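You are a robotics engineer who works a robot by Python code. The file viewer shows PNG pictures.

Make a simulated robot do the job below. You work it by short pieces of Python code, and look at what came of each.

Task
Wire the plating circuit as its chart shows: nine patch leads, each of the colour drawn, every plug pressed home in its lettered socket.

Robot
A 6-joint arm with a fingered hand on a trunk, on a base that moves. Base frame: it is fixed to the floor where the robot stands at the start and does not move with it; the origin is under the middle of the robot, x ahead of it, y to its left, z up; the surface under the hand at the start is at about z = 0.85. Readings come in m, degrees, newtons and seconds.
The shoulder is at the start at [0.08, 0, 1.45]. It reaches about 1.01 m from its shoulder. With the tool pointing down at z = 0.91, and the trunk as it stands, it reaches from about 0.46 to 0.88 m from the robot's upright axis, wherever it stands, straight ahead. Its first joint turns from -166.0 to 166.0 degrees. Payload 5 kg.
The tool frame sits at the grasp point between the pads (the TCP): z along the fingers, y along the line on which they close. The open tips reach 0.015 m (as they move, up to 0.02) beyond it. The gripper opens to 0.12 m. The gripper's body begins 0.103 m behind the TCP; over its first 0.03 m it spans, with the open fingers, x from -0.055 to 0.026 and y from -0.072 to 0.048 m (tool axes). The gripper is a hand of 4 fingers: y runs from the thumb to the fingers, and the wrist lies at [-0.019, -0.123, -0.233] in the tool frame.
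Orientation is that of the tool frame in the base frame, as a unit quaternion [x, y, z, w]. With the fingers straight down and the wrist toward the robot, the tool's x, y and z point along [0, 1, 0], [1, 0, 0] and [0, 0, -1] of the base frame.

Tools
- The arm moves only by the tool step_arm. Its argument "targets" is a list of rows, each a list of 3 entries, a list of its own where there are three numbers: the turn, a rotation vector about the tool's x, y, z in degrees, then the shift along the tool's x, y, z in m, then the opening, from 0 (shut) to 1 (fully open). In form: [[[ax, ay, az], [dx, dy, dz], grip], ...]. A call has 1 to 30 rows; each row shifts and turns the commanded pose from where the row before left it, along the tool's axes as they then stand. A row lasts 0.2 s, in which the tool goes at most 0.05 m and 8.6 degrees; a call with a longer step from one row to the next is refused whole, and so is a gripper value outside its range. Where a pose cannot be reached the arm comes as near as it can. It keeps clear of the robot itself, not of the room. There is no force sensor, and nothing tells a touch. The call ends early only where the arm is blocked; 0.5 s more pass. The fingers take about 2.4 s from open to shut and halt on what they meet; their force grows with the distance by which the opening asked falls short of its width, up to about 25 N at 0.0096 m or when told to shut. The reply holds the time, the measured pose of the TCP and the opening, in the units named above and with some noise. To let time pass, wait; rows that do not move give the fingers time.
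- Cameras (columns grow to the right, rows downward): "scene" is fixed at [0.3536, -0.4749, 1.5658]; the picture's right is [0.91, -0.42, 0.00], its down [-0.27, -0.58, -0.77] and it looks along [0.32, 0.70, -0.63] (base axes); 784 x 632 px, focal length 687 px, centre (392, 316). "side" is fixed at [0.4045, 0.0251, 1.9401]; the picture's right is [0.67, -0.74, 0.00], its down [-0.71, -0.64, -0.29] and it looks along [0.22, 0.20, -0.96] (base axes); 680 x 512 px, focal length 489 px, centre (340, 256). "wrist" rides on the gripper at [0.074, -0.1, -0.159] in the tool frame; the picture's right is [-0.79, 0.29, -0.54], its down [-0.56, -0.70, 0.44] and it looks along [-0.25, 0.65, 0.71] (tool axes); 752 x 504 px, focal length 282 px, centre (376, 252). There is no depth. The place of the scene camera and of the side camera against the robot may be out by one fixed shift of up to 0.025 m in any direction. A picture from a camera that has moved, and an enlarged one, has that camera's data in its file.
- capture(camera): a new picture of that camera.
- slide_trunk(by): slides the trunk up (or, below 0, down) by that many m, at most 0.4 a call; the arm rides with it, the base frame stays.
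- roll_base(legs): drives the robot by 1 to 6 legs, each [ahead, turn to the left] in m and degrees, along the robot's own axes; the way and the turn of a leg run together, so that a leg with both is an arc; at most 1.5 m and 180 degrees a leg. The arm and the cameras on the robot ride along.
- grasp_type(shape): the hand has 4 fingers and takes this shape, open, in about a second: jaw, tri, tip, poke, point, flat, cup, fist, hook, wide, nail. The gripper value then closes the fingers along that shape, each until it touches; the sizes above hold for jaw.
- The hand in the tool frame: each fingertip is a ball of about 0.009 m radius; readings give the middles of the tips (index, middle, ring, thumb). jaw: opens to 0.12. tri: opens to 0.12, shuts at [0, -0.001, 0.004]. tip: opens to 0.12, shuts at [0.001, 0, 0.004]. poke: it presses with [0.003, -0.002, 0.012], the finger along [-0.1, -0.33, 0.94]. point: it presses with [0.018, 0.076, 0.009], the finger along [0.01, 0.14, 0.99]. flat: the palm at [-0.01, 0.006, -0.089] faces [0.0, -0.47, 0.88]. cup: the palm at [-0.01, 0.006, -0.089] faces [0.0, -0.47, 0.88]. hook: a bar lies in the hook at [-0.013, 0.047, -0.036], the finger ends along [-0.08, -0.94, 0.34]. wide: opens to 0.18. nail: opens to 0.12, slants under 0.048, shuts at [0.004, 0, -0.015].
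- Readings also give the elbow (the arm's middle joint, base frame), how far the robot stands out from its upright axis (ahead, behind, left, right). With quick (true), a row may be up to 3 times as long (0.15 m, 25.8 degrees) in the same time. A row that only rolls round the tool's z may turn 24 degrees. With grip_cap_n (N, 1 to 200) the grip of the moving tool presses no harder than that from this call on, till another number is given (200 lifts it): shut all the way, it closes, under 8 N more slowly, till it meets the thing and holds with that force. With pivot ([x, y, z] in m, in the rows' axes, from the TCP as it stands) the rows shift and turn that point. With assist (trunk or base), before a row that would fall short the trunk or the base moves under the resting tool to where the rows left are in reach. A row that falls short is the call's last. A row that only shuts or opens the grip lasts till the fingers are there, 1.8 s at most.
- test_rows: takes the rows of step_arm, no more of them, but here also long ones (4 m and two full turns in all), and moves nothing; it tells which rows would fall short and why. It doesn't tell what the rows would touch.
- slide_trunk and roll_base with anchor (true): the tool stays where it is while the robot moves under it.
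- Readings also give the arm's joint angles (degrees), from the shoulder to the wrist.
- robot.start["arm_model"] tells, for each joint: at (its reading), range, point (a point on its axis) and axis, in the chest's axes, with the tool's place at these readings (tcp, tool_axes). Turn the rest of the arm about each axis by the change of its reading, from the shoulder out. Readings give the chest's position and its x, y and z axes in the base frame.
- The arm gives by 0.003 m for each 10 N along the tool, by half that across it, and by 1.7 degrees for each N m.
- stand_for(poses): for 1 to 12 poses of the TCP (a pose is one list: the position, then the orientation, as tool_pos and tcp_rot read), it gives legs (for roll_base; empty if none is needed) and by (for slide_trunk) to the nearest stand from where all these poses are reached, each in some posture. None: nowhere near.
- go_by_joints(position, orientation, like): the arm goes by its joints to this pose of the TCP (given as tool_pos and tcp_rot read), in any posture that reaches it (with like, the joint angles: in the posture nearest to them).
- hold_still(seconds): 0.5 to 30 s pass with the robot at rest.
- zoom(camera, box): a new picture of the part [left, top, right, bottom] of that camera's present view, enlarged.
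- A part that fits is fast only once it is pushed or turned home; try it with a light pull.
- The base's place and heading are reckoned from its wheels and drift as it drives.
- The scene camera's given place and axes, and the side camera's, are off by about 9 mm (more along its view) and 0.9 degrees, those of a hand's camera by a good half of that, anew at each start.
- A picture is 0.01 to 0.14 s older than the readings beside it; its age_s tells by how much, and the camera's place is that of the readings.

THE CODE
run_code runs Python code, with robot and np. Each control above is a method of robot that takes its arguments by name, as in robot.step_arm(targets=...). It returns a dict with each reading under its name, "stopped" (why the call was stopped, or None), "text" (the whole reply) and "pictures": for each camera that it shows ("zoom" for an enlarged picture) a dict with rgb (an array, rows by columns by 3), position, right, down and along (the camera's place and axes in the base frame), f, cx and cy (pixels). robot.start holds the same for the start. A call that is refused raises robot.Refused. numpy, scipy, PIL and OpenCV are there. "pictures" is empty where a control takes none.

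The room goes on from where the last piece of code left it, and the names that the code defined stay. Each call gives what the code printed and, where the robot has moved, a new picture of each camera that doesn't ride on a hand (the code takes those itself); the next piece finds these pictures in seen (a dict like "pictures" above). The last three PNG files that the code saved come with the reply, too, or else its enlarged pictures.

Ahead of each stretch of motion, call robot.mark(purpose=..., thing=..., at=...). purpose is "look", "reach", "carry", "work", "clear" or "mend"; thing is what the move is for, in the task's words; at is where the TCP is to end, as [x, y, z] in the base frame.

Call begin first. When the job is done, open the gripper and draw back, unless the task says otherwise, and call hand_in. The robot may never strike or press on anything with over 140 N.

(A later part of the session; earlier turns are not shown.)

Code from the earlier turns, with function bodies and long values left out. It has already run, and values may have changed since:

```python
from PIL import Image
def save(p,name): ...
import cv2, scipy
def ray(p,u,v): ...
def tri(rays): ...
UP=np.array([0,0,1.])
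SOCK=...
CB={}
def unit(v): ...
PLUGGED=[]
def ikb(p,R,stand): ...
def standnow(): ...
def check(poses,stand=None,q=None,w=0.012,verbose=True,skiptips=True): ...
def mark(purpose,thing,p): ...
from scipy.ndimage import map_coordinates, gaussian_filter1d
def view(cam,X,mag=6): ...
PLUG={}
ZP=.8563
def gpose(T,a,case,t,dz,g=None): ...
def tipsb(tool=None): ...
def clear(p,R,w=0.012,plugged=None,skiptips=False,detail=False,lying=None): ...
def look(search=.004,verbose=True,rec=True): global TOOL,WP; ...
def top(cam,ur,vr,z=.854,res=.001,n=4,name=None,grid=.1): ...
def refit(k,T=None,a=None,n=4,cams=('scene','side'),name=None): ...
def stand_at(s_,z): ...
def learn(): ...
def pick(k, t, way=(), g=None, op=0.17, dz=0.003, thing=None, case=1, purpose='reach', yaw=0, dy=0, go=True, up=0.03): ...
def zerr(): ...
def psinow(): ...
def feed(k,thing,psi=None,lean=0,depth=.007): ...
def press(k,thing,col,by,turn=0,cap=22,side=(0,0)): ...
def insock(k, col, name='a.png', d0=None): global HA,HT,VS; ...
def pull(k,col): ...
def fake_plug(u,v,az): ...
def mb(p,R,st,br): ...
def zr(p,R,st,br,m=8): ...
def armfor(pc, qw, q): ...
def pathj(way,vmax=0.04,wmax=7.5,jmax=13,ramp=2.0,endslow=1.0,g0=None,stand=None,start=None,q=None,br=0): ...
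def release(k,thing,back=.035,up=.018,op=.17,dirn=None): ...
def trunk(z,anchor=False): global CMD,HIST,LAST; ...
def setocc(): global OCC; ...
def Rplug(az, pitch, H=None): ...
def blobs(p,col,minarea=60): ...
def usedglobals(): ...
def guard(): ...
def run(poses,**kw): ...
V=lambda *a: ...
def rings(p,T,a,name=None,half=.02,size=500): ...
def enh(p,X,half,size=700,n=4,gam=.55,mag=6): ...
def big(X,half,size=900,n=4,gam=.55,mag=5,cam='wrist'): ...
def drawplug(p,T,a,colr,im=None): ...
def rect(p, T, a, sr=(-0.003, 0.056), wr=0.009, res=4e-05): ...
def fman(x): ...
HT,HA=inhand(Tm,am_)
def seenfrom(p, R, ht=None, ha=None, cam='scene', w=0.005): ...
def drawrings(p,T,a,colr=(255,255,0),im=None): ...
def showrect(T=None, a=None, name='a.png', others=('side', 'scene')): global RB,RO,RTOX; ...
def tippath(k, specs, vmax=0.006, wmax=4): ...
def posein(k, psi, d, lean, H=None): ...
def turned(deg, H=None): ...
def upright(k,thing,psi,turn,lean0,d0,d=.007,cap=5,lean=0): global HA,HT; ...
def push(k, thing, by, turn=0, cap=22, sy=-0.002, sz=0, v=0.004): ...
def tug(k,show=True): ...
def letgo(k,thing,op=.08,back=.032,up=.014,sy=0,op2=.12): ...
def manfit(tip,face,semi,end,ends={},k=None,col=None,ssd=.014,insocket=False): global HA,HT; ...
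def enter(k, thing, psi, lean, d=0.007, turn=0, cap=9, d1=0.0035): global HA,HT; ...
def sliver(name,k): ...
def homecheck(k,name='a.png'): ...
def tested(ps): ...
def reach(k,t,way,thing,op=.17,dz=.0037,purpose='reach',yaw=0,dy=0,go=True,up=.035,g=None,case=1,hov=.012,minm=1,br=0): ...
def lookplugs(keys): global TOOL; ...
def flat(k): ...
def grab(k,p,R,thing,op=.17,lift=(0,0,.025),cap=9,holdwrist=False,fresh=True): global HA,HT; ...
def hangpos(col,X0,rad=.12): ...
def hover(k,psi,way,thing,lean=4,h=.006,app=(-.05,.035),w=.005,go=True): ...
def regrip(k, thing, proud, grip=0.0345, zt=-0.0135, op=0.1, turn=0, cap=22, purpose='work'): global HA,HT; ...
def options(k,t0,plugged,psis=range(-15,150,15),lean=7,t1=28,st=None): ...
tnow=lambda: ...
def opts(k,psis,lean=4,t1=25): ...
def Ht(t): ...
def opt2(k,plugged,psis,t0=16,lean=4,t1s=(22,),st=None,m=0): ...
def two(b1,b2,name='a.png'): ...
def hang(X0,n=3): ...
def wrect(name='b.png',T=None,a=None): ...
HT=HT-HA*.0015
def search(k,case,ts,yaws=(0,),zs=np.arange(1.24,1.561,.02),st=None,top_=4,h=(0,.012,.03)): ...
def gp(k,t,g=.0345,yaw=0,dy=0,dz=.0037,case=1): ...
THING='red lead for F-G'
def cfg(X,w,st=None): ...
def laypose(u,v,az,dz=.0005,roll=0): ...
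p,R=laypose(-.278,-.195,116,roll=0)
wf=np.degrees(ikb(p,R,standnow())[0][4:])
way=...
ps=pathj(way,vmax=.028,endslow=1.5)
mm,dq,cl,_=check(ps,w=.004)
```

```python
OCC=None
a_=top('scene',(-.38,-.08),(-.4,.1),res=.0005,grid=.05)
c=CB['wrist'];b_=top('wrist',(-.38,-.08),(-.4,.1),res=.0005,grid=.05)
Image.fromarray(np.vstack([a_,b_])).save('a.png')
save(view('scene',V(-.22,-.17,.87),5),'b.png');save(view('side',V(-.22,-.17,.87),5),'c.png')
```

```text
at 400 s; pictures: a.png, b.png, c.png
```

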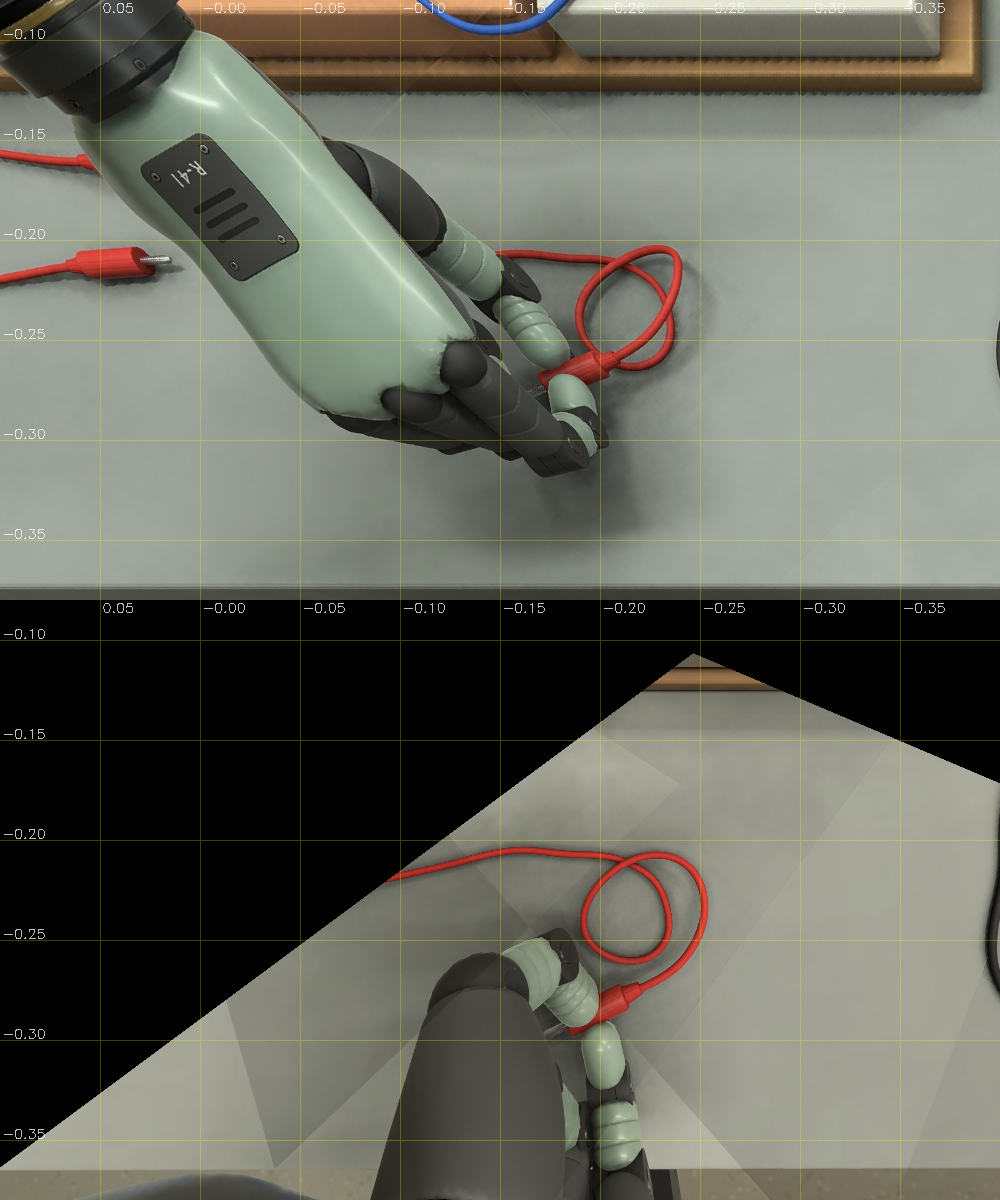

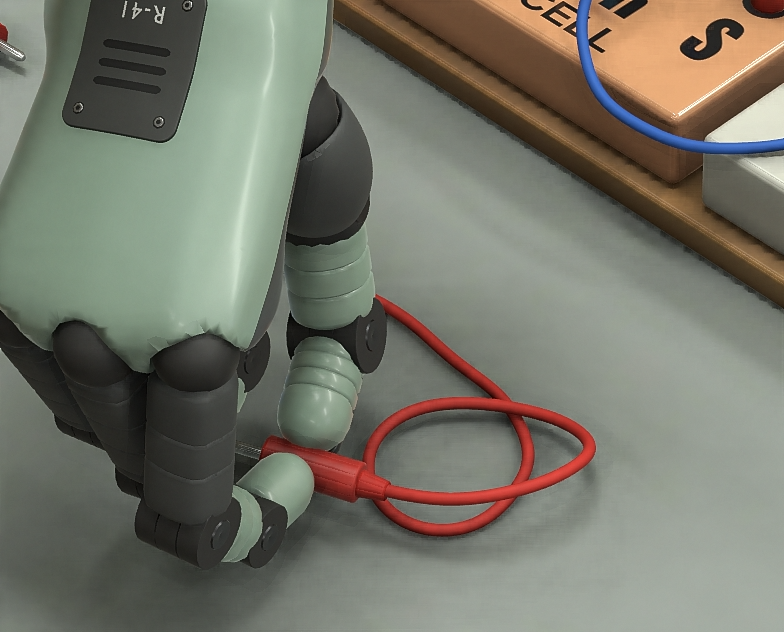

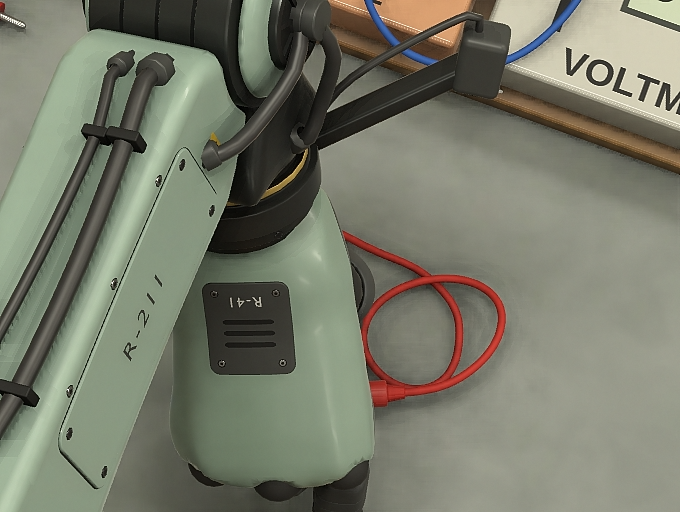

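```python
manfit((60,211),(400,222),None,(1322,254),{'side':(345,692),'scene':(822,730)})
st=standnow()
for u,v in((-.295,-.165),(-.30,-.175),(-.285,-.155)):
 for az in(115,125):
  for roll in(0,-3):
    p,R=laypose(u,v,az,roll=roll);a=R@HA;T=p+R@HT;p2,R2=gpose(T,a,1,19,.0032,.0345)
    print(u,v,az,roll,np.round(np.degrees(ikb(p,R,st)[0])),clear(p,R,.018,detail=True)[:1],np.round(tipsb((p,R))[[0,3],2],4),'pick',zr(p2,R2,st,0),np.round(np.degrees(ikb(p2,R2,st)[0])))
```

```text
res max 1.7 [] in hand [-0.0206  0.0011 -0.0139] [-0.9802  0.098  -0.172 ] t=-170.0 tips [13.2 13.4] sd [0.3 0.1 0.5] 
-0.295 -0.165 115 0 [  14.   14.    0.   65.  -17. -113.  168.] [(0.0031, 'table', 'thumb')] [0.8631 0.8638] pick 134-156 [ 52.  -1.   0.  81.  42. -77. -60.]
-0.295 -0.165 115 -3 [  14.   12.    0.   69.  -17. -112.  167.] [(0.0027, 'table', 'index')] [0.8625 0.8644] pick 134-156 [ 52.  -1.   0.  81.  42. -77. -60.]
-0.295 -0.165 125 0 [  11.   12.    0.   68.  -22. -112.  159.] [(0.0031, 'table', 'thumb')] [0.8631 0.8638] pick 138-156 [ 51.   3.   0.  77.  41. -83. -67.]
-0.295 -0.165 125 -3 [  12.   10.    0.   72.  -21. -110.  159.] [(0.0027, 'table', 'index')] [0.8625 0.8644] pick 138-156 [ 51.   3.   0.  77.  41. -83. -67.]
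-0.3 -0.175 115 0 [  15.   13.    0.   66.  -18. -113.  166.] [(0.0031, 'table', 'thumb')] [0.8631 0.8638] pick 134-156 [ 54.  -1.   0.  81.  42. -78. -62.]
-0.3 -0.175 115 -3 [  15.   11.    0.   70.  -17. -112.  166.] [(0.0027, 'table', 'index')] [0.8625 0.8644] pick 134-156 [ 54.  -1.   0.  81.  42. -78. -62.]
-0.3 -0.175 125 0 [  13.   11.    0.   70.  -23. -111.  158.] [(0.0031, 'table', 'thumb')] [0.8631 0.8638] pick 138-156 [ 53.   3.   0.  77.  41. -84. -69.]
-0.3 -0.175 125 -3 [  13.    9.    0.   73.  -22. -110.  158.] [(0.0027, 'table', 'index')] [0.8625 0.8644] pick 138-156 [ 53.   3.   0.  77.  41. -84. -69.]
-0.285 -0.155 115 0 [  12.   16.    0.   62.  -17. -113.  169.] [(0.0031, 'table', 'thumb')] [0.8631 0.8638] pick 132-156 [ 50.  -1.   0.  81.  42. -76. -59.]
-0.285 -0.155 115 -3 [  13.   14.    0.   66.  -16. -112.  169.] [(0.0027, 'table', 'index')] [0.8625 0.8644] pick 132-156 [ 50.  -1.   0.  81.  42. -76. -59.]
-0.285 -0.155 125 0 [  10.   13.    0.   66.  -21. -111.  161.] [(0.0031, 'table', 'thumb')] [0.8631 0.8638] pick 136-156 [ 49.   3.   0.  76.  42. -81. -66.]
-0.285 -0.155 125 -3 [  11.   12.    0.   70.  -20. -110.  160.] [(0.0027, 'table', 'index')] [0.8625 0.8644] pick 136-156 [ 49.   3.   0.  76.  42. -81. -66.]
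at 400 s; pictures: none, as the robot has not moved
```

```python
p,R=laypose(-.295,-.165,120,roll=-2,dz=-.0006)
wf=np.degrees(ikb(p,R,standnow())[0][4:]);print(wf)
ps=pathj([(p+UP*.007+V(.003,-.005,0),wf,0),(p,R,0)],vmax=.01,endslow=2);mm,dq,cl,_=check(ps,w=.004);assert mm>2
mark('carry',THING,p);run(ps,grip_cap_n=9)
ps=[(p,R,.15)];up_=pathj([(p+UP*.035,wf+V(0,1,0),.16)],vmax=.015,g0=.15);check(up_)
mark('clear',THING,p+UP*.035);run(ps+up_);learn()
look();OCC=None
a_=top('scene',(-.38,-.08),(-.4,.1),res=.0005,grid=.05);b_=top('wrist',(-.38,-.08),(-.4,.1),res=.0005,grid=.05)
Image.fromarray(np.vstack([a_,b_])).save('a.png')
```

```text
[ -19.1719 -111.4988  163.3456]
rows 7 margin 4 maxdq 2 elbow z 1.17 clear (0.0079, 'table', 'thumb', 6) q_end [  13.   12.    0.   69.  -19. -111.  163.]
t 401.6 at [-0.2965 -0.1642  0.8462] err mm [-0.3  0.   0.7] deg [0.25 0.15 0.05] grip 0.0046 chest z 1.5606
rows 5 margin 4 maxdq 6 elbow z 1.16 clear (0.0119, 'table', 'thumb', 0) q_end [  13.    3.    0.   88.  -19. -110.  163.]
t 404.0 at [-0.2957 -0.1649  0.8817] err mm [ 0.6 -0.6  1.2] deg [0.07 0.05 0.08] grip 0.0192 chest z 1.5606
no landmarks
at 404 s; pictures: scene, side, a.png
```

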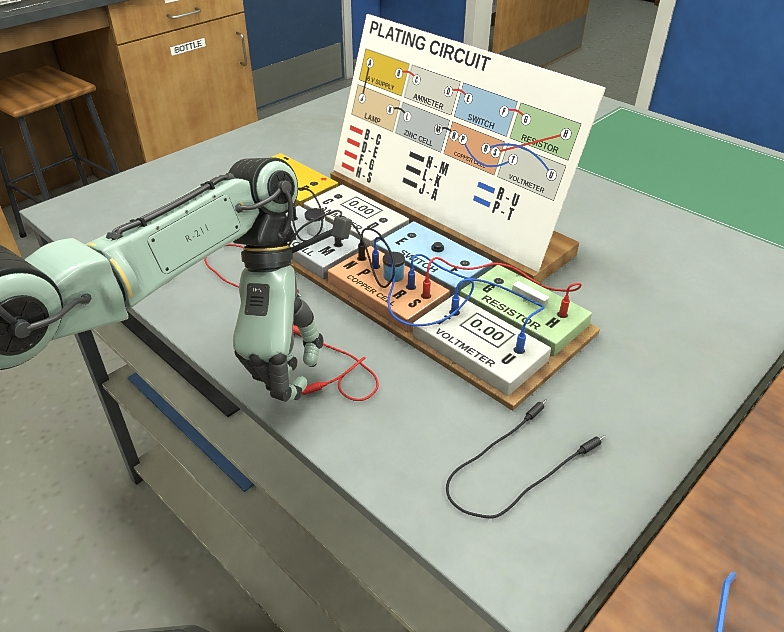

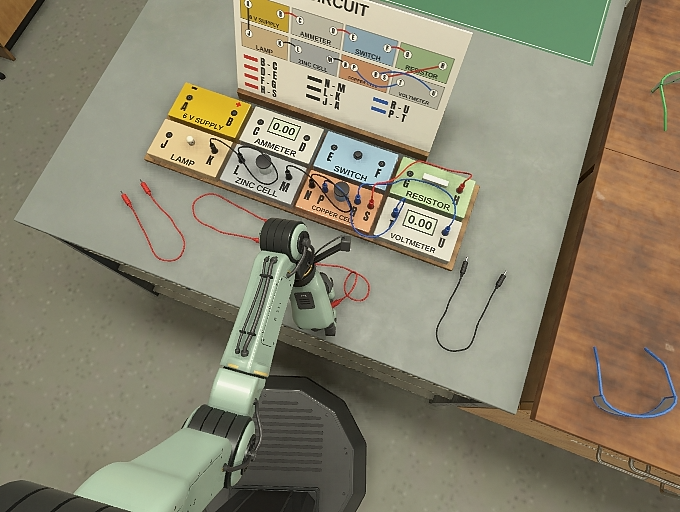

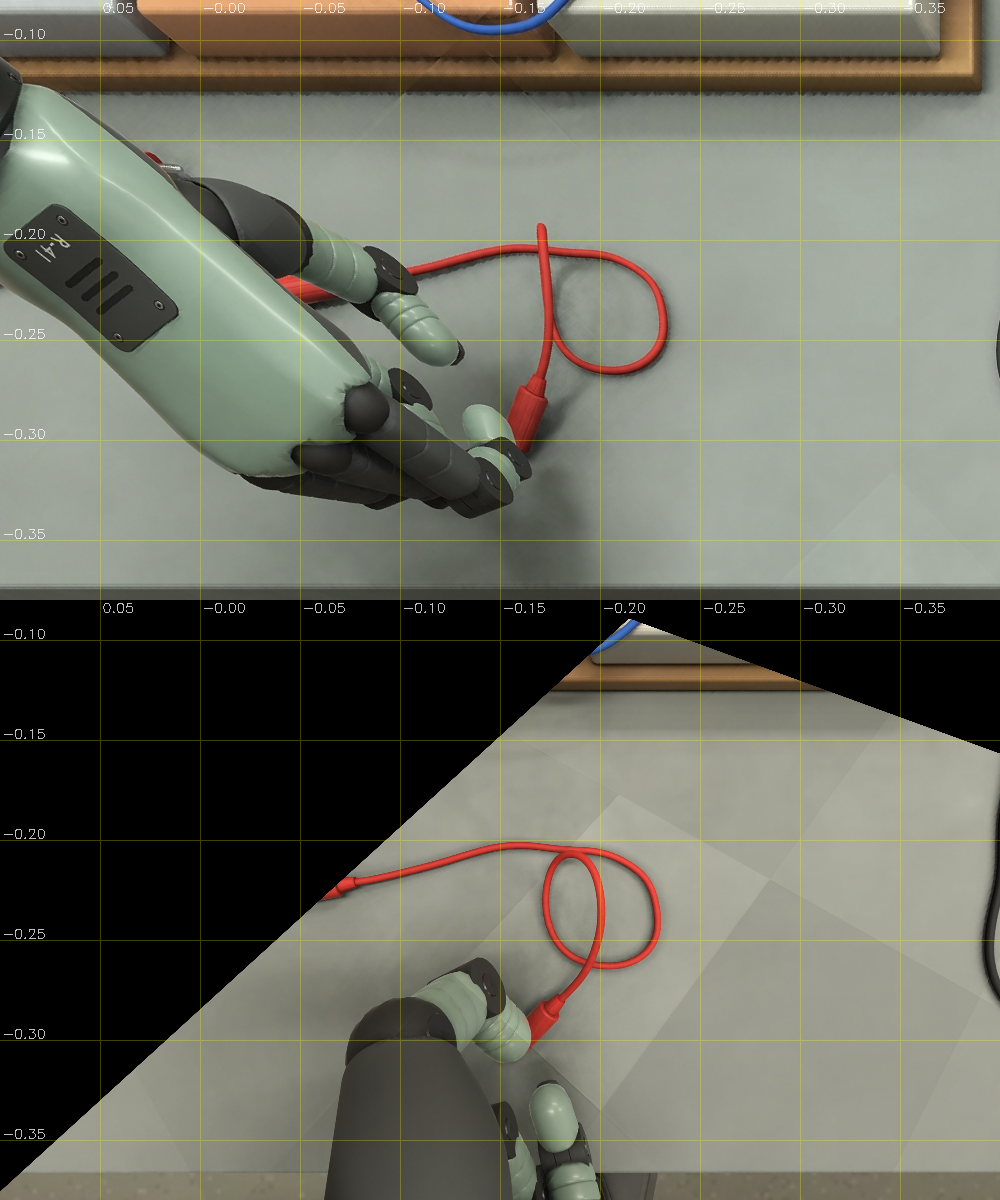

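```python
setocc()
PLUG['R4a']=(V(-.319,-.153,ZP),unit(V(-.84,.54,0)))
refit('R4a',cams=('wrist','scene','side'),name='a.png',n=8)
save(view('scene',V(-.25,-.17,.87),6),'b.png');save(view('wrist',V(-.25,-.17,.87),2),'c.png')
```

```text
R4a energy [np.float64(21.7), np.float64(20.0), np.float64(19.9), np.float64(19.9), np.float64(19.8)] tip spread mm [0.38 0.41 0.41]
plug tip [-0.3131 -0.1489  0.8543] axis [-0.755   0.6444 -0.121 ] inl [19, 6, 11] sd mm [0.05 0.05 0.08]
at 404 s; pictures: a.png, b.png, c.png
```

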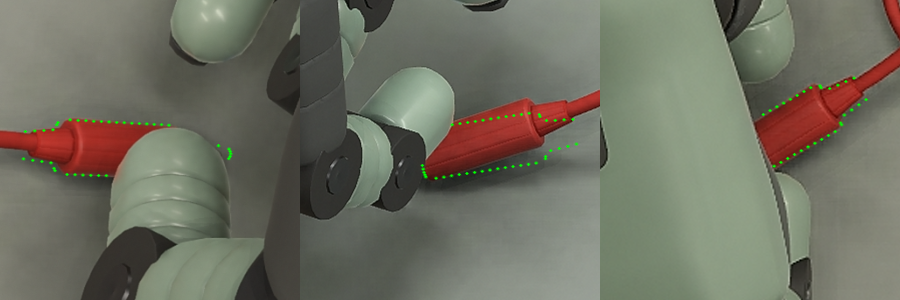

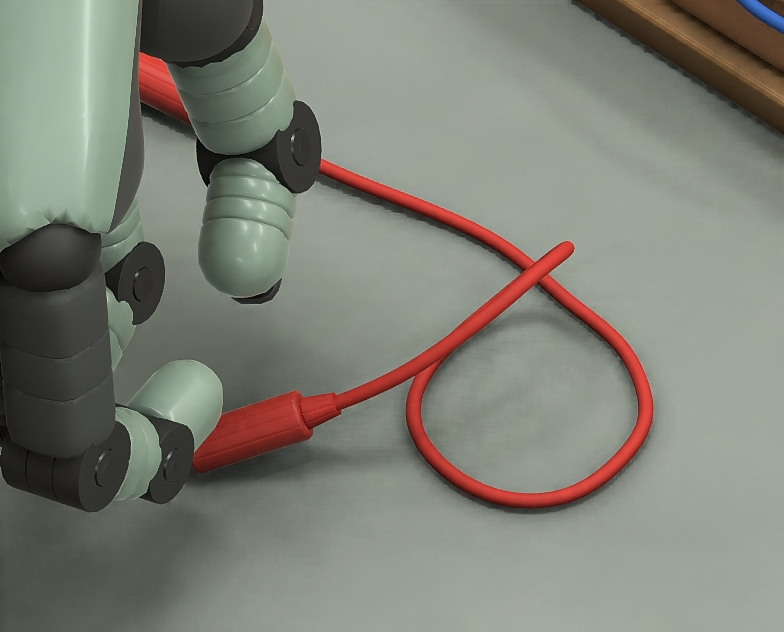

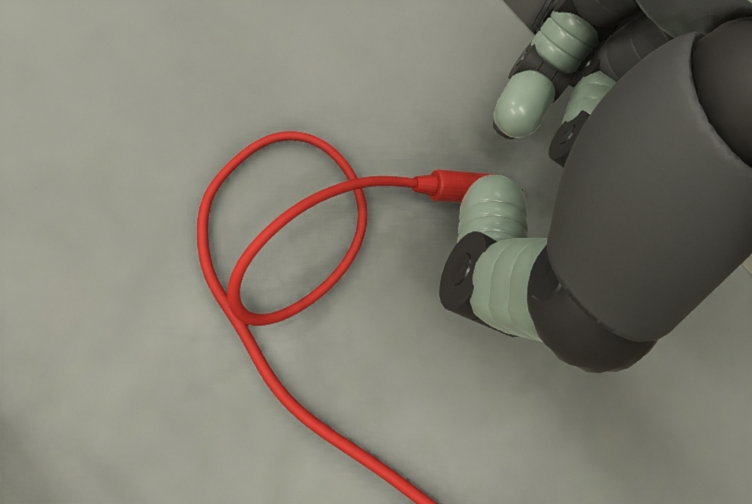

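```python
PLUG['R4b']=(V(-.236,-.031,ZP),unit(V(-.31,.95,0)))
way=[(V(-.275,-.14,.925),V(-8,-102,125),.16),(V(-.24,-.085,.925),V(22,-76,15),.17)]
p,R,ps=reach('R4b',19,way,THING,g=.0345,op=.17,go=False,up=.035,hov=.016)
for i,(a,b,g_) in enumerate(ps): print(i,np.round(a,3),np.round(np.degrees(ikb(a,b,standnow())[0])),clear(a,b,.02,skiptips=False))
```

```text
rows 28 margin 5 maxdq 9 elbow z 1.15 clear (0.0203, 'table', 'thumb', 27) q_end [ 32.  -2.   0.  85.  37. -62. -36.]
grasp clear [(0.0043, 'table', 'thumb'), (0.0491, 'board', 'ring'), (0.0558, 'mod', 'ring')] marg 29
0 [-0.295 -0.163  0.884] [  13.    2.    0.   90.  -19. -110.  161.] (0.0361, 'table', 'index')
1 [-0.292 -0.16   0.893] [  14.    1.    0.   95.  -17. -109.  156.] (0.043, 'table', 'index')
2 [-0.287 -0.155  0.905] [  16.   -1.    0.   99.  -15. -107.  149.] (0.052, 'table', 'index')
3 [-0.283 -0.15   0.915] [  18.   -3.    0.  103.  -13. -106.  142.] (0.0598, 'table', 'index')
4 [-0.279 -0.145  0.922] [  19.   -4.    0.  106.  -11. -104.  134.] (0.065, 'table', 'index')
5 [-0.275 -0.141  0.925] [  21.   -4.    0.  107.   -8. -102.  126.] (0.0663, 'table', 'index')
6 [-0.272 -0.136  0.925] [  23.   -5.    0.  107.   -6. -100.  118.] (0.0649, 'table', 'index')
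7 [-0.269 -0.132  0.925] [ 24.  -5.   0. 107.  -4. -99. 110.] (0.0636, 'table', 'index')
8 [-0.266 -0.128  0.925] [ 26.  -5.   0. 107.  -2. -97. 102.] (0.0624, 'table', 'index')
9 [-0.264 -0.123  0.925] [ 27.  -5.   0. 106.   1. -95.  94.] (0.0615, 'table', 'index')
10 [-0.261 -0.119  0.925] [ 28.  -5.   0. 106.   3. -93.  86.] (0.0609, 'table', 'index')
11 [-0.259 -0.116  0.925] [ 29.  -5.   0. 105.   5. -91.  79.] (0.0607, 'table', 'index')
12 [-0.256 -0.112  0.925] [ 30.  -5.   0. 105.   7. -89.  71.] (0.0608, 'table', 'index')
13 [-0.254 -0.108  0.925] [ 31.  -4.   0. 104.   9. -87.  63.] (0.0614, 'table', 'index')
14 [-0.252 -0.104  0.925] [ 31.  -4.   0. 103.  11. -86.  55.] (0.0623, 'table', 'index')
15 [-0.25  -0.101  0.925] [ 32.  -4.   0. 103.  13. -84.  48.] (0.0636, 'table', 'index')
16 [-0.247 -0.097  0.925] [ 32.  -4.   0. 102.  15. -82.  40.] (0.0651, 'table', 'ring')
17 [-0.245 -0.093  0.925] [ 32.  -4.   0. 102.  17. -80.  32.] (0.0661, 'table', 'ring')
18 [-0.243 -0.09   0.925] [ 33.  -4.   0. 101.  19. -78.  25.] (0.0676, 'table', 'ring')
19 [-0.241 -0.086  0.925] [ 33.  -4.   0. 101.  21. -77.  17.] (0.0697, 'table', 'ring')
20 [-0.238 -0.082  0.924] [ 33.  -4.   0. 100.  23. -75.  10.] (0.0718, 'table', 'ring')
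21 [-0.236 -0.078  0.922] [ 32.  -4.   0.  99.  26. -73.   2.] (0.072, 'table', 'ring')
22 [-0.233 -0.074  0.917] [ 32.  -4.   0.  98.  28. -72.  -6.] (0.0706, 'table', 'ring')
23 [-0.23 -0.07  0.91] [ 32.  -3.   0.  96.  30. -70. -14.] (0.0652, 'table', 'index')
24 [-0.227 -0.066  0.9  ] [ 32.  -3.   0.  94.  32. -68. -23.] (0.0564, 'table', 'index')
25 [-0.225 -0.063  0.886] [ 32.  -2.   0.  90.  35. -66. -31.] (0.0428, 'table', 'thumb')
26 [-0.225 -0.062  0.867] [ 32.  -2.   0.  87.  37. -63. -35.] (0.0234, 'table', 'thumb')
27 [-0.225 -0.062  0.86 ] [ 32.  -2.   0.  85.  37. -62. -36.] (0.016, 'table', 'thumb')
at 404 s; pictures: none, as the robot has not moved
```

```python
p,R,ps=reach('R4b',19,way,THING,g=.0345,op=.17,go=True,up=.035,hov=.016)
look();setocc();refit('R4b',cams=('wrist','scene','side'),name='a.png',n=8);save(WP,'b.png')
```

```text
rows 28 margin 5 maxdq 9 elbow z 1.15 clear (0.0203, 'table', 'thumb', 27) q_end [ 32.  -2.   0.  85.  37. -62. -36.]
grasp clear [(0.0043, 'table', 'thumb'), (0.0491, 'board', 'ring'), (0.0558, 'mod', 'ring')] marg 29
t 410.0 at [-0.2236 -0.0627  0.8604] err mm [ 1.1 -0.5  0.6] deg [ 0.21 -0.01  0.17] grip 0.0192 chest z 1.5606
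sockets ABDEJ chart 50 / 50 res 0.21 cam shift [-0.21  0.51  1.01] [-0.03  0.06  0.01] sd [0.08 0.13 0.18]
R4b energy [np.float64(70.1), np.float64(70.1), np.float64(70.0), np.float64(69.7), np.float64(69.5)] tip spread mm [0.   0.   0.03]
plug tip [-0.2304 -0.03    0.8568] axis [-0.1772  0.9842 -0.0011] inl [37, 18, 29] sd mm [0.05 0.04 0.1 ]
at 410 s; pictures: scene, side, a.png, b.png
```

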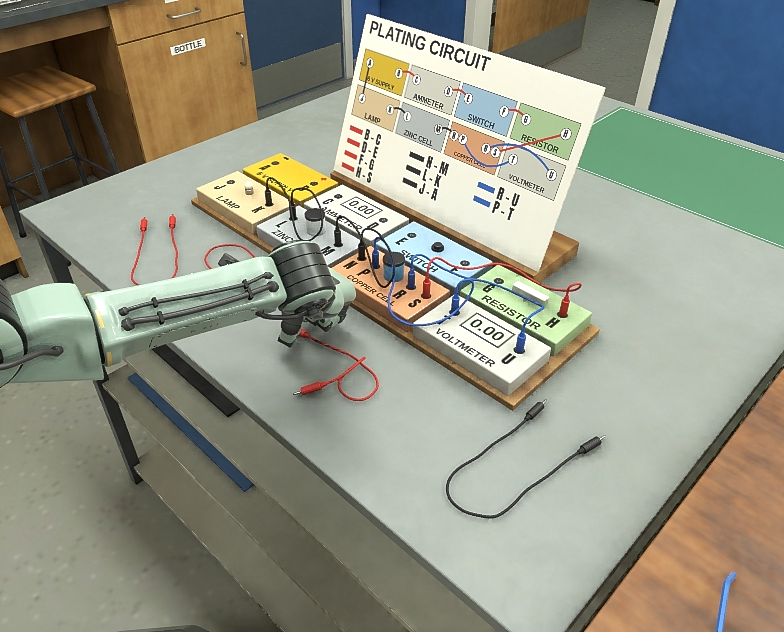

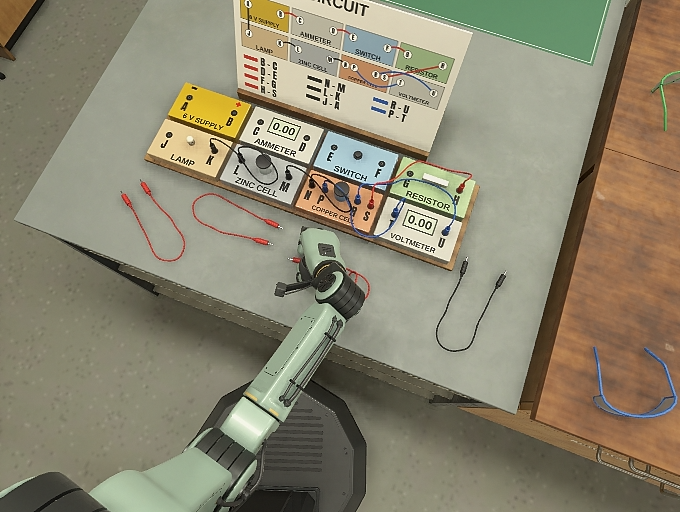

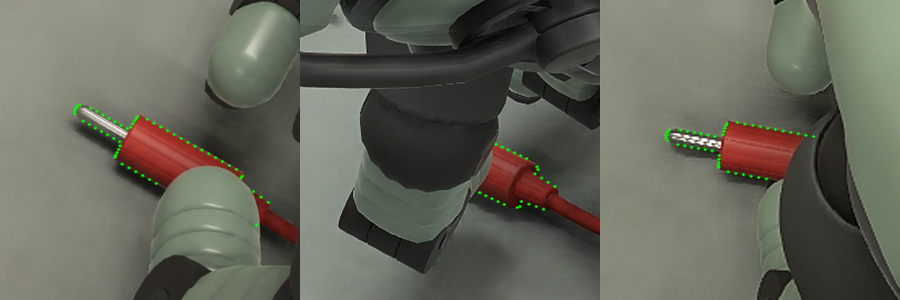

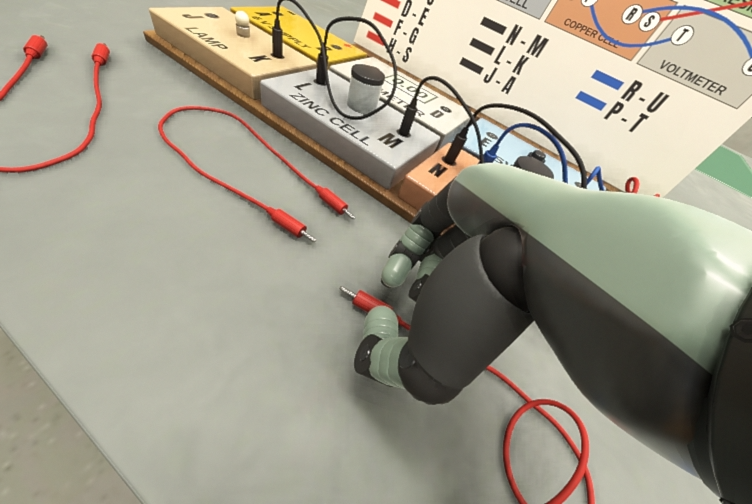

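```python
OCC=None
VA=big(V(0,-.22,.93),.19,1200,n=3,gam=.9,mag=4,cam='scene');VB=big(V(0,-.22,.93),.19,1200,n=3,gam=.9,mag=4,cam='side')
def gridim(p):
    im=p['rgb'].copy()
    for x in range(0,1200,100):
        cv2.putText(im,str(x),(x+2,12),0,.45,(255,255,0),1);cv2.putText(im,str(x),(2,x+12),0,.45,(255,255,0),1)
        for y in range(0,1200,100): cv2.drawMarker(im,(x,y),(255,255,0),0,6,1)
    return im
Image.fromarray(gridim(VA)).save('a.png');Image.fromarray(gridim(VB)).save('b.png')
```

```text
at 410 s; pictures: a.png, b.png
```

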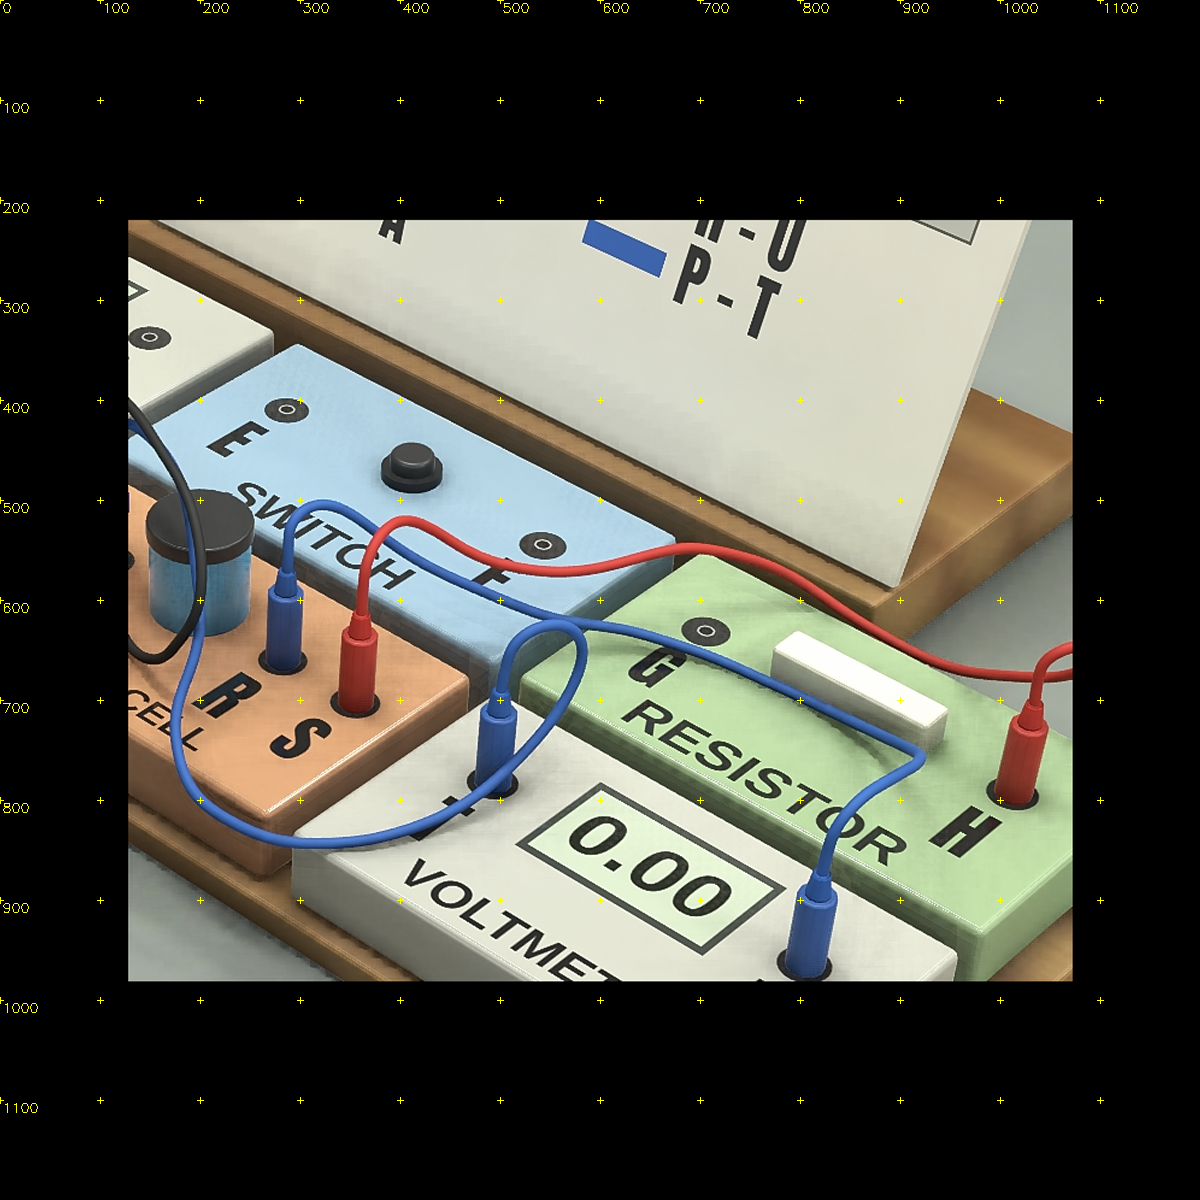

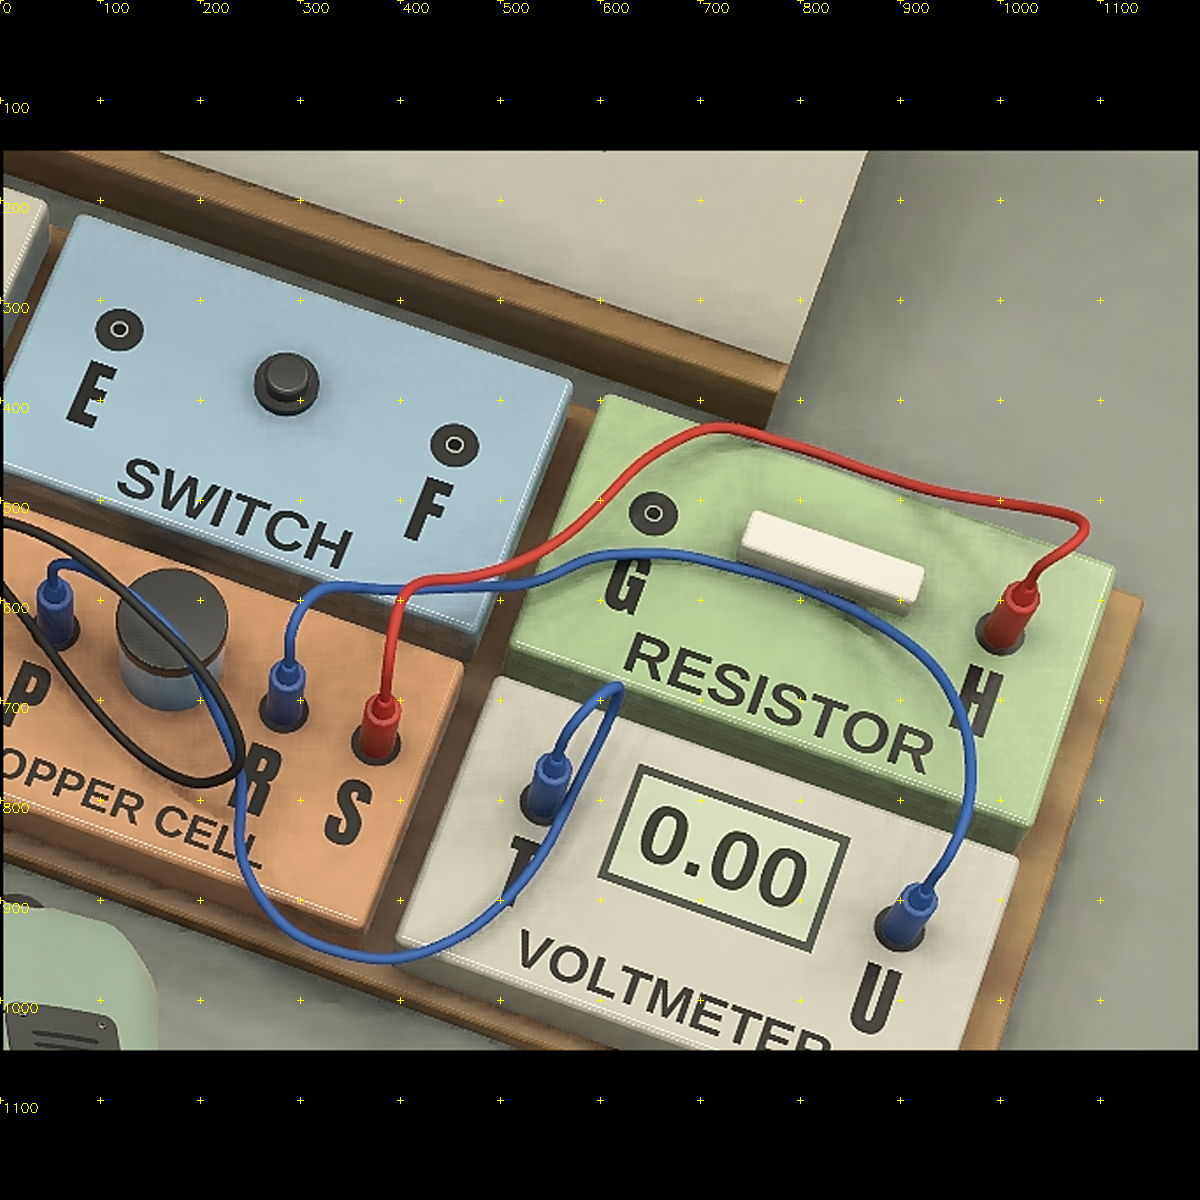

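```python
from scipy.interpolate import splprep,splev
def dense(P,n=300):
    P=np.array(P,float);tck,_=splprep(P.T,s=0,k=3);return np.array(splev(np.linspace(0,1,n),tck)).T
def cable3(Pa,Pb,va,vb,n=300):
    A=dense(Pa,n);B=dense(Pb,n);ra=[ray(va,*x) for x in A];rb=[ray(vb,*x) for x in B]
    oa,ob=ra[0][0],rb[0][0];da=np.array([r[1] for r in ra]);db=np.array([r[1] for r in rb])
    N=np.cross(da[:,None],db[None]);N/=np.linalg.norm(N,axis=2)[...,None];C=np.abs(N@(ob-oa))
    D=np.full((n,n),9e9);D[0,0]=0
    for i in range(n):
        for j in range(n):
            if i or j: D[i,j]=C[i,j]+min(D[i-1,j-1] if i and j else 9e9,(D[i-1,j]+.0004) if i else 9e9,(D[i,j-1]+.0004) if j else 9e9)
    i=j=n-1;out=[]
    while i or j:
        x=tri([ra[i],rb[j]]);out.append(x[0] if isinstance(x,tuple) else x)
        c=[D[i-1,j-1] if i and j else 9e9,(D[i-1,j]+.0004) if i else 9e9,(D[i,j-1]+.0004) if j else 9e9];m=int(np.argmin(c));i-=m!=2;j-=m!=1
    X=gaussian_filter1d(np.array(out[::-1]),3,axis=0,mode='nearest');L=np.r_[0,np.cumsum(np.linalg.norm(np.diff(X,axis=0),axis=1))];s=np.arange(0,L[-1],.004)
    return np.array([np.interp(s,L,X[:,c]) for c in range(3)]).T
CAB={}
CAB['SH']=cable3([(360,615),(368,555),(385,528),(408,521),(450,543),(500,564),(555,572),(620,562),(690,548),(750,558),(800,582),(870,630),(940,662),(1000,675),(1050,677)],[(383,698),(390,640),(402,597),(425,581),(480,571),(540,552),(600,503),(650,458),(715,428),(770,436),(850,463),(930,490),(1010,505),(1070,515)],VA,VB)
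CAB['RU']=cable3([(287,570),(291,530),(305,510),(328,505),(375,528),(430,565),(500,598),(570,620),(640,635),(720,665),(800,698),(870,730),(920,755),(880,785),(840,822),(822,875)],[(289,660),(295,620),(315,593),(350,586),(420,587),(490,588),(540,579),(590,559),(650,552),(740,567),(830,597),(900,637),(950,693),(971,770),(960,835),(925,888)],VA,VB)
CAB['TP']=cable3([(502,690),(510,650),(535,627),(560,624),(582,648),(572,695),(535,748),(470,800),(400,833),(310,843),(230,822),(185,775),(178,710),(197,640),(196,570)],[(557,758),(570,728),(595,697),(618,686),(610,720),(585,780),(545,855),(490,918),(430,952),(380,959),(310,944),(260,900),(240,840),(240,780),(225,715),(190,660)],VA,VB)
for k,X in CAB.items(): print(k,len(X)*.004);print(np.round(X[::5],3).tolist())
```

```text
SH 0.332
[[-0.054, -0.167, 0.927], [-0.051, -0.167, 0.946], [-0.033, -0.162, 0.948], [-0.017, -0.167, 0.937], [-0.004, -0.177, 0.926], [0.008, -0.192, 0.923], [0.024, -0.203, 0.922], [0.043, -0.212, 0.922], [0.06, -0.219, 0.918], [0.076, -0.228, 0.91], [0.089, -0.239, 0.899], [0.097, -0.254, 0.889], [0.099, -0.273, 0.886], [0.096, -0.292, 0.891], [0.092, -0.31, 0.899], [0.09, -0.328, 0.908], [0.082, -0.34, 0.921]]
RU 0.384
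[[-0.054, -0.135, 0.929], [-0.045, -0.134, 0.945], [-0.029, -0.143, 0.939], [-0.018, -0.154, 0.926], [-0.009, -0.168, 0.916], [0.001, -0.184, 0.91], [0.013, -0.199, 0.904], [0.028, -0.211, 0.898], [0.04, -0.226, 0.892], [0.046, -0.244, 0.889], [0.048, -0.264, 0.89], [0.047, -0.284, 0.891], [0.041, -0.302, 0.898], [0.032, -0.316, 0.909], [0.02, -0.327, 0.919], [0.005, -0.337, 0.929], [-0.011, -0.343, 0.939], [-0.029, -0.347, 0.947], [-0.048, -0.348, 0.948], [-0.054, -0.346, 0.93]]
TP 0.324
[[-0.054, -0.225, 0.929], [-0.046, -0.227, 0.946], [-0.031, -0.234, 0.94], [-0.031, -0.236, 0.921], [-0.045, -0.235, 0.907], [-0.064, -0.233, 0.901], [-0.083, -0.229, 0.897], [-0.101, -0.221, 0.894], [-0.117, -0.208, 0.893], [-0.126, -0.191, 0.892], [-0.129, -0.171, 0.895], [-0.123, -0.154, 0.897], [-0.111, -0.142, 0.902], [-0.098, -0.136, 0.916], [-0.087, -0.129, 0.931], [-0.074, -0.117, 0.926], [-0.062, -0.105, 0.915]]
at 410 s; pictures: none, as the robot has not moved
```

```python
p,R=gp('R4b',19,.0345,0,0,dz=.0032)
mark('reach',THING,p)
grab('R4b',p,R,THING,op=.17,lift=(0,-.004,.025),fresh=True)
```

```text
sockets ABDEJ chart 50 / 50 res 0.20 cam shift [-0.21  0.51  1.01] [-0.03  0.06  0.01] sd [0.08 0.13 0.18]
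corr mm [-0.1 -0.4 -1.2]
t 412.0 at [-0.2229 -0.0627  0.8442] err mm [0.7 0.2 2.2] deg [0.13 0.02 0.31] grip 0.0069 chest z 1.5607
[0.0051, 0.0106, -0.014] [0.0033, -0.0153, -0.0177] tips z [0.8591 0.862 ]
t 413.7 at [-0.2241 -0.0653  0.8682] err mm [-0.5  1.5  1.2] deg [0.13 0.02 0.31] grip 0.0049 chest z 1.5606
[0.0054, 0.0101, -0.015] [0.0026, -0.0143, -0.017]
sockets ABCDEJ chart 49 / 49 res 0.21 cam shift [-0.23  1.49  0.02] [ 0.02  0.01 -0.01] sd [0.07 0.12 0.17]
expected semi px -2 end px {'side': array([356., 716.]), 'scene': array([823., 737.])}
at 414 s; pictures: scene, side, a.png
```

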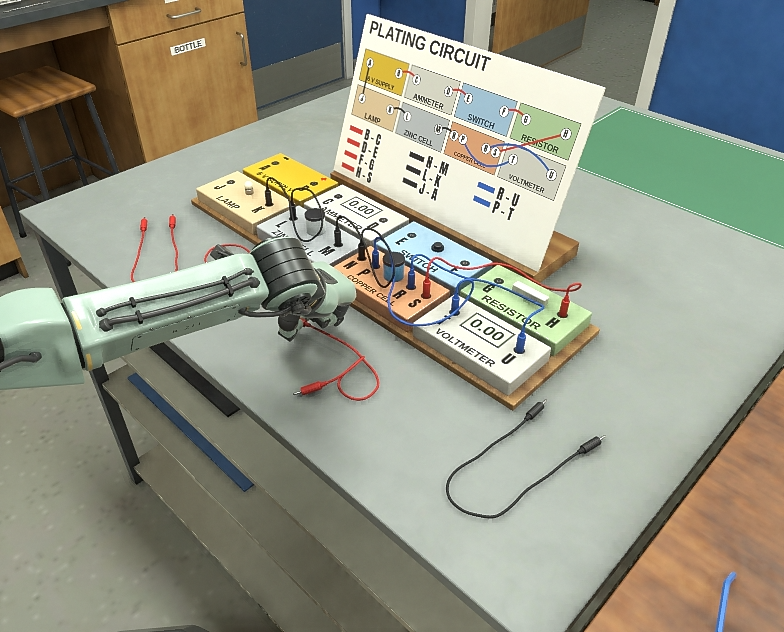

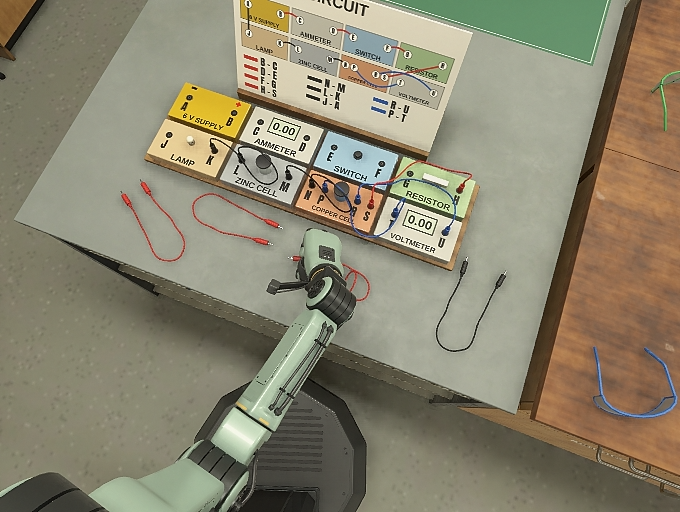

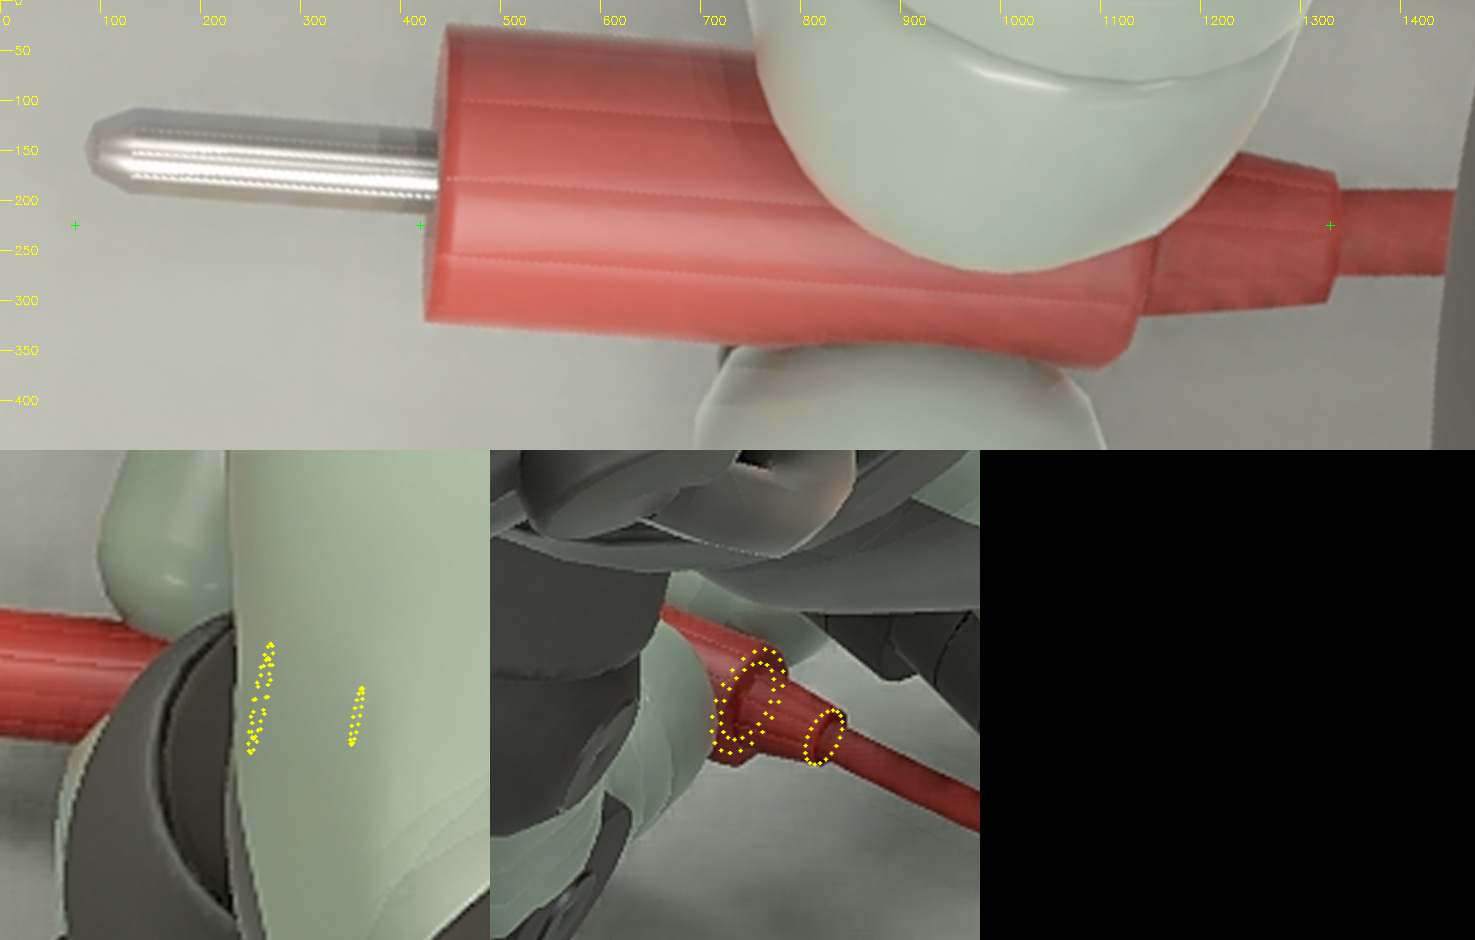

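```python
manfit((86,148),(436,173),-3,(1333,237),{'scene':(829,738)},col='R')
PLUG.pop('R4b',None)
opt2('G',PLUGGED,range(25,70,5),t0=tnow(),lean=6,t1s=(27,),m=-.01)
opt2('F',PLUGGED+['G'],range(35,70,5),t0=19,lean=6,t1s=(27,),m=-.01)
for psi in range(30,65,5):
    p,R=posein('G',psi,.003,6);c=p+R@V(.074,-.1,-.159);d=unit((SOCK['G']-c)*V(1,1,0))
    print(psi,np.round(c,3),{k:round(float(np.cross(d,SOCK[k]-c)[2]),4) for k in'RST'})
```

```text
res max 1.2 [26, 12] in hand [ 0.0346 -0.0039  0.0005] [ 0.9305 -0.0546  0.3623] t=21.3 tips [12.8 13.2] sd [0.4 0.1 0.6] 
== G with LKRUSHTPNM
25 27 (0.0164, 'mod', 'cam') (0.0033, 'mod', 'cam') 124-156 124-154
30 27 (0.0191, 'mod', 'cam') (0.0082, 'mod', 'cam') 124-156 124-156
35 27 (0.0196, 'pS', 'palm') (0.0064, 'pS', 'palm') 124-156 124-156
40 27 (0.0185, 'pS', 'palm') (0.0046, 'pS', 'palm') 124-156 124-156
45 27 (0.0177, 'pS', 'palm') (0.0035, 'pS', 'palm') 124-156 124-156
50 27 (0.0166, 'res', 'thumb') (0.0042, 'pS', 'palm') 124-154 124-156
55 27 (0.0151, 'res', 'thumb') (0.0058, 'pS', 'palm') 124-154 124-152
60 27 (0.0137, 'res', 'thumb') (0.0076, 'pS', 'palm') 124-154 124-152
65 27 (0.0124, 'res', 'thumb') (0.0056, 'res', 'thumb') 124-152 124-152
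== F with LKRUSHTPNMG
35 27 (0.0172, 'mod', 'cam') (0.0091, 'btn', 'index') 124-156 124-156
40 27 (0.0189, 'cu', 'palm') (0.0074, 'btn', 'index') 124-156 124-156
45 27 (0.0184, 'cu', 'palm') (0.0063, 'btn', 'index') 124-156 124-156
50 27 (0.0173, 'cu', 'palm') (0.0054, 'btn', 'index') 124-152 124-156
55 27 (0.0145, 'pR', 'palm') (0.0049, 'btn', 'index') 124-152 124-152
60 27 (0.0125, 'pR', 'palm') (0.0031, 'pR', 'palm') 124-152 124-152
65 27 (0.011, 'pR', 'palm') (0.0014, 'pR', 'palm') 124-152 124-152
30 [-0.109 -0.134  0.92 ] {'R': 0.0257, 'S': -0.0023, 'T': -0.0531}
35 [-0.117 -0.149  0.92 ] {'R': 0.0378, 'S': 0.0086, 'T': -0.0445}
40 [-0.123 -0.164  0.92 ] {'R': 0.0496, 'S': 0.0193, 'T': -0.0356}
45 [-0.127 -0.18   0.92 ] {'R': 0.061, 'S': 0.03, 'T': -0.0263}
50 [-0.13  -0.196  0.92 ] {'R': 0.072, 'S': 0.0404, 'T': -0.0169}
55 [-0.132 -0.212  0.92 ] {'R': 0.0824, 'S': 0.0505, 'T': -0.0074}
60 [-0.133 -0.229  0.92 ] {'R': 0.0922, 'S': 0.0602, 'T': 0.0022}
at 414 s; pictures: 3456_zoom.png, 3457_zoom.png
```

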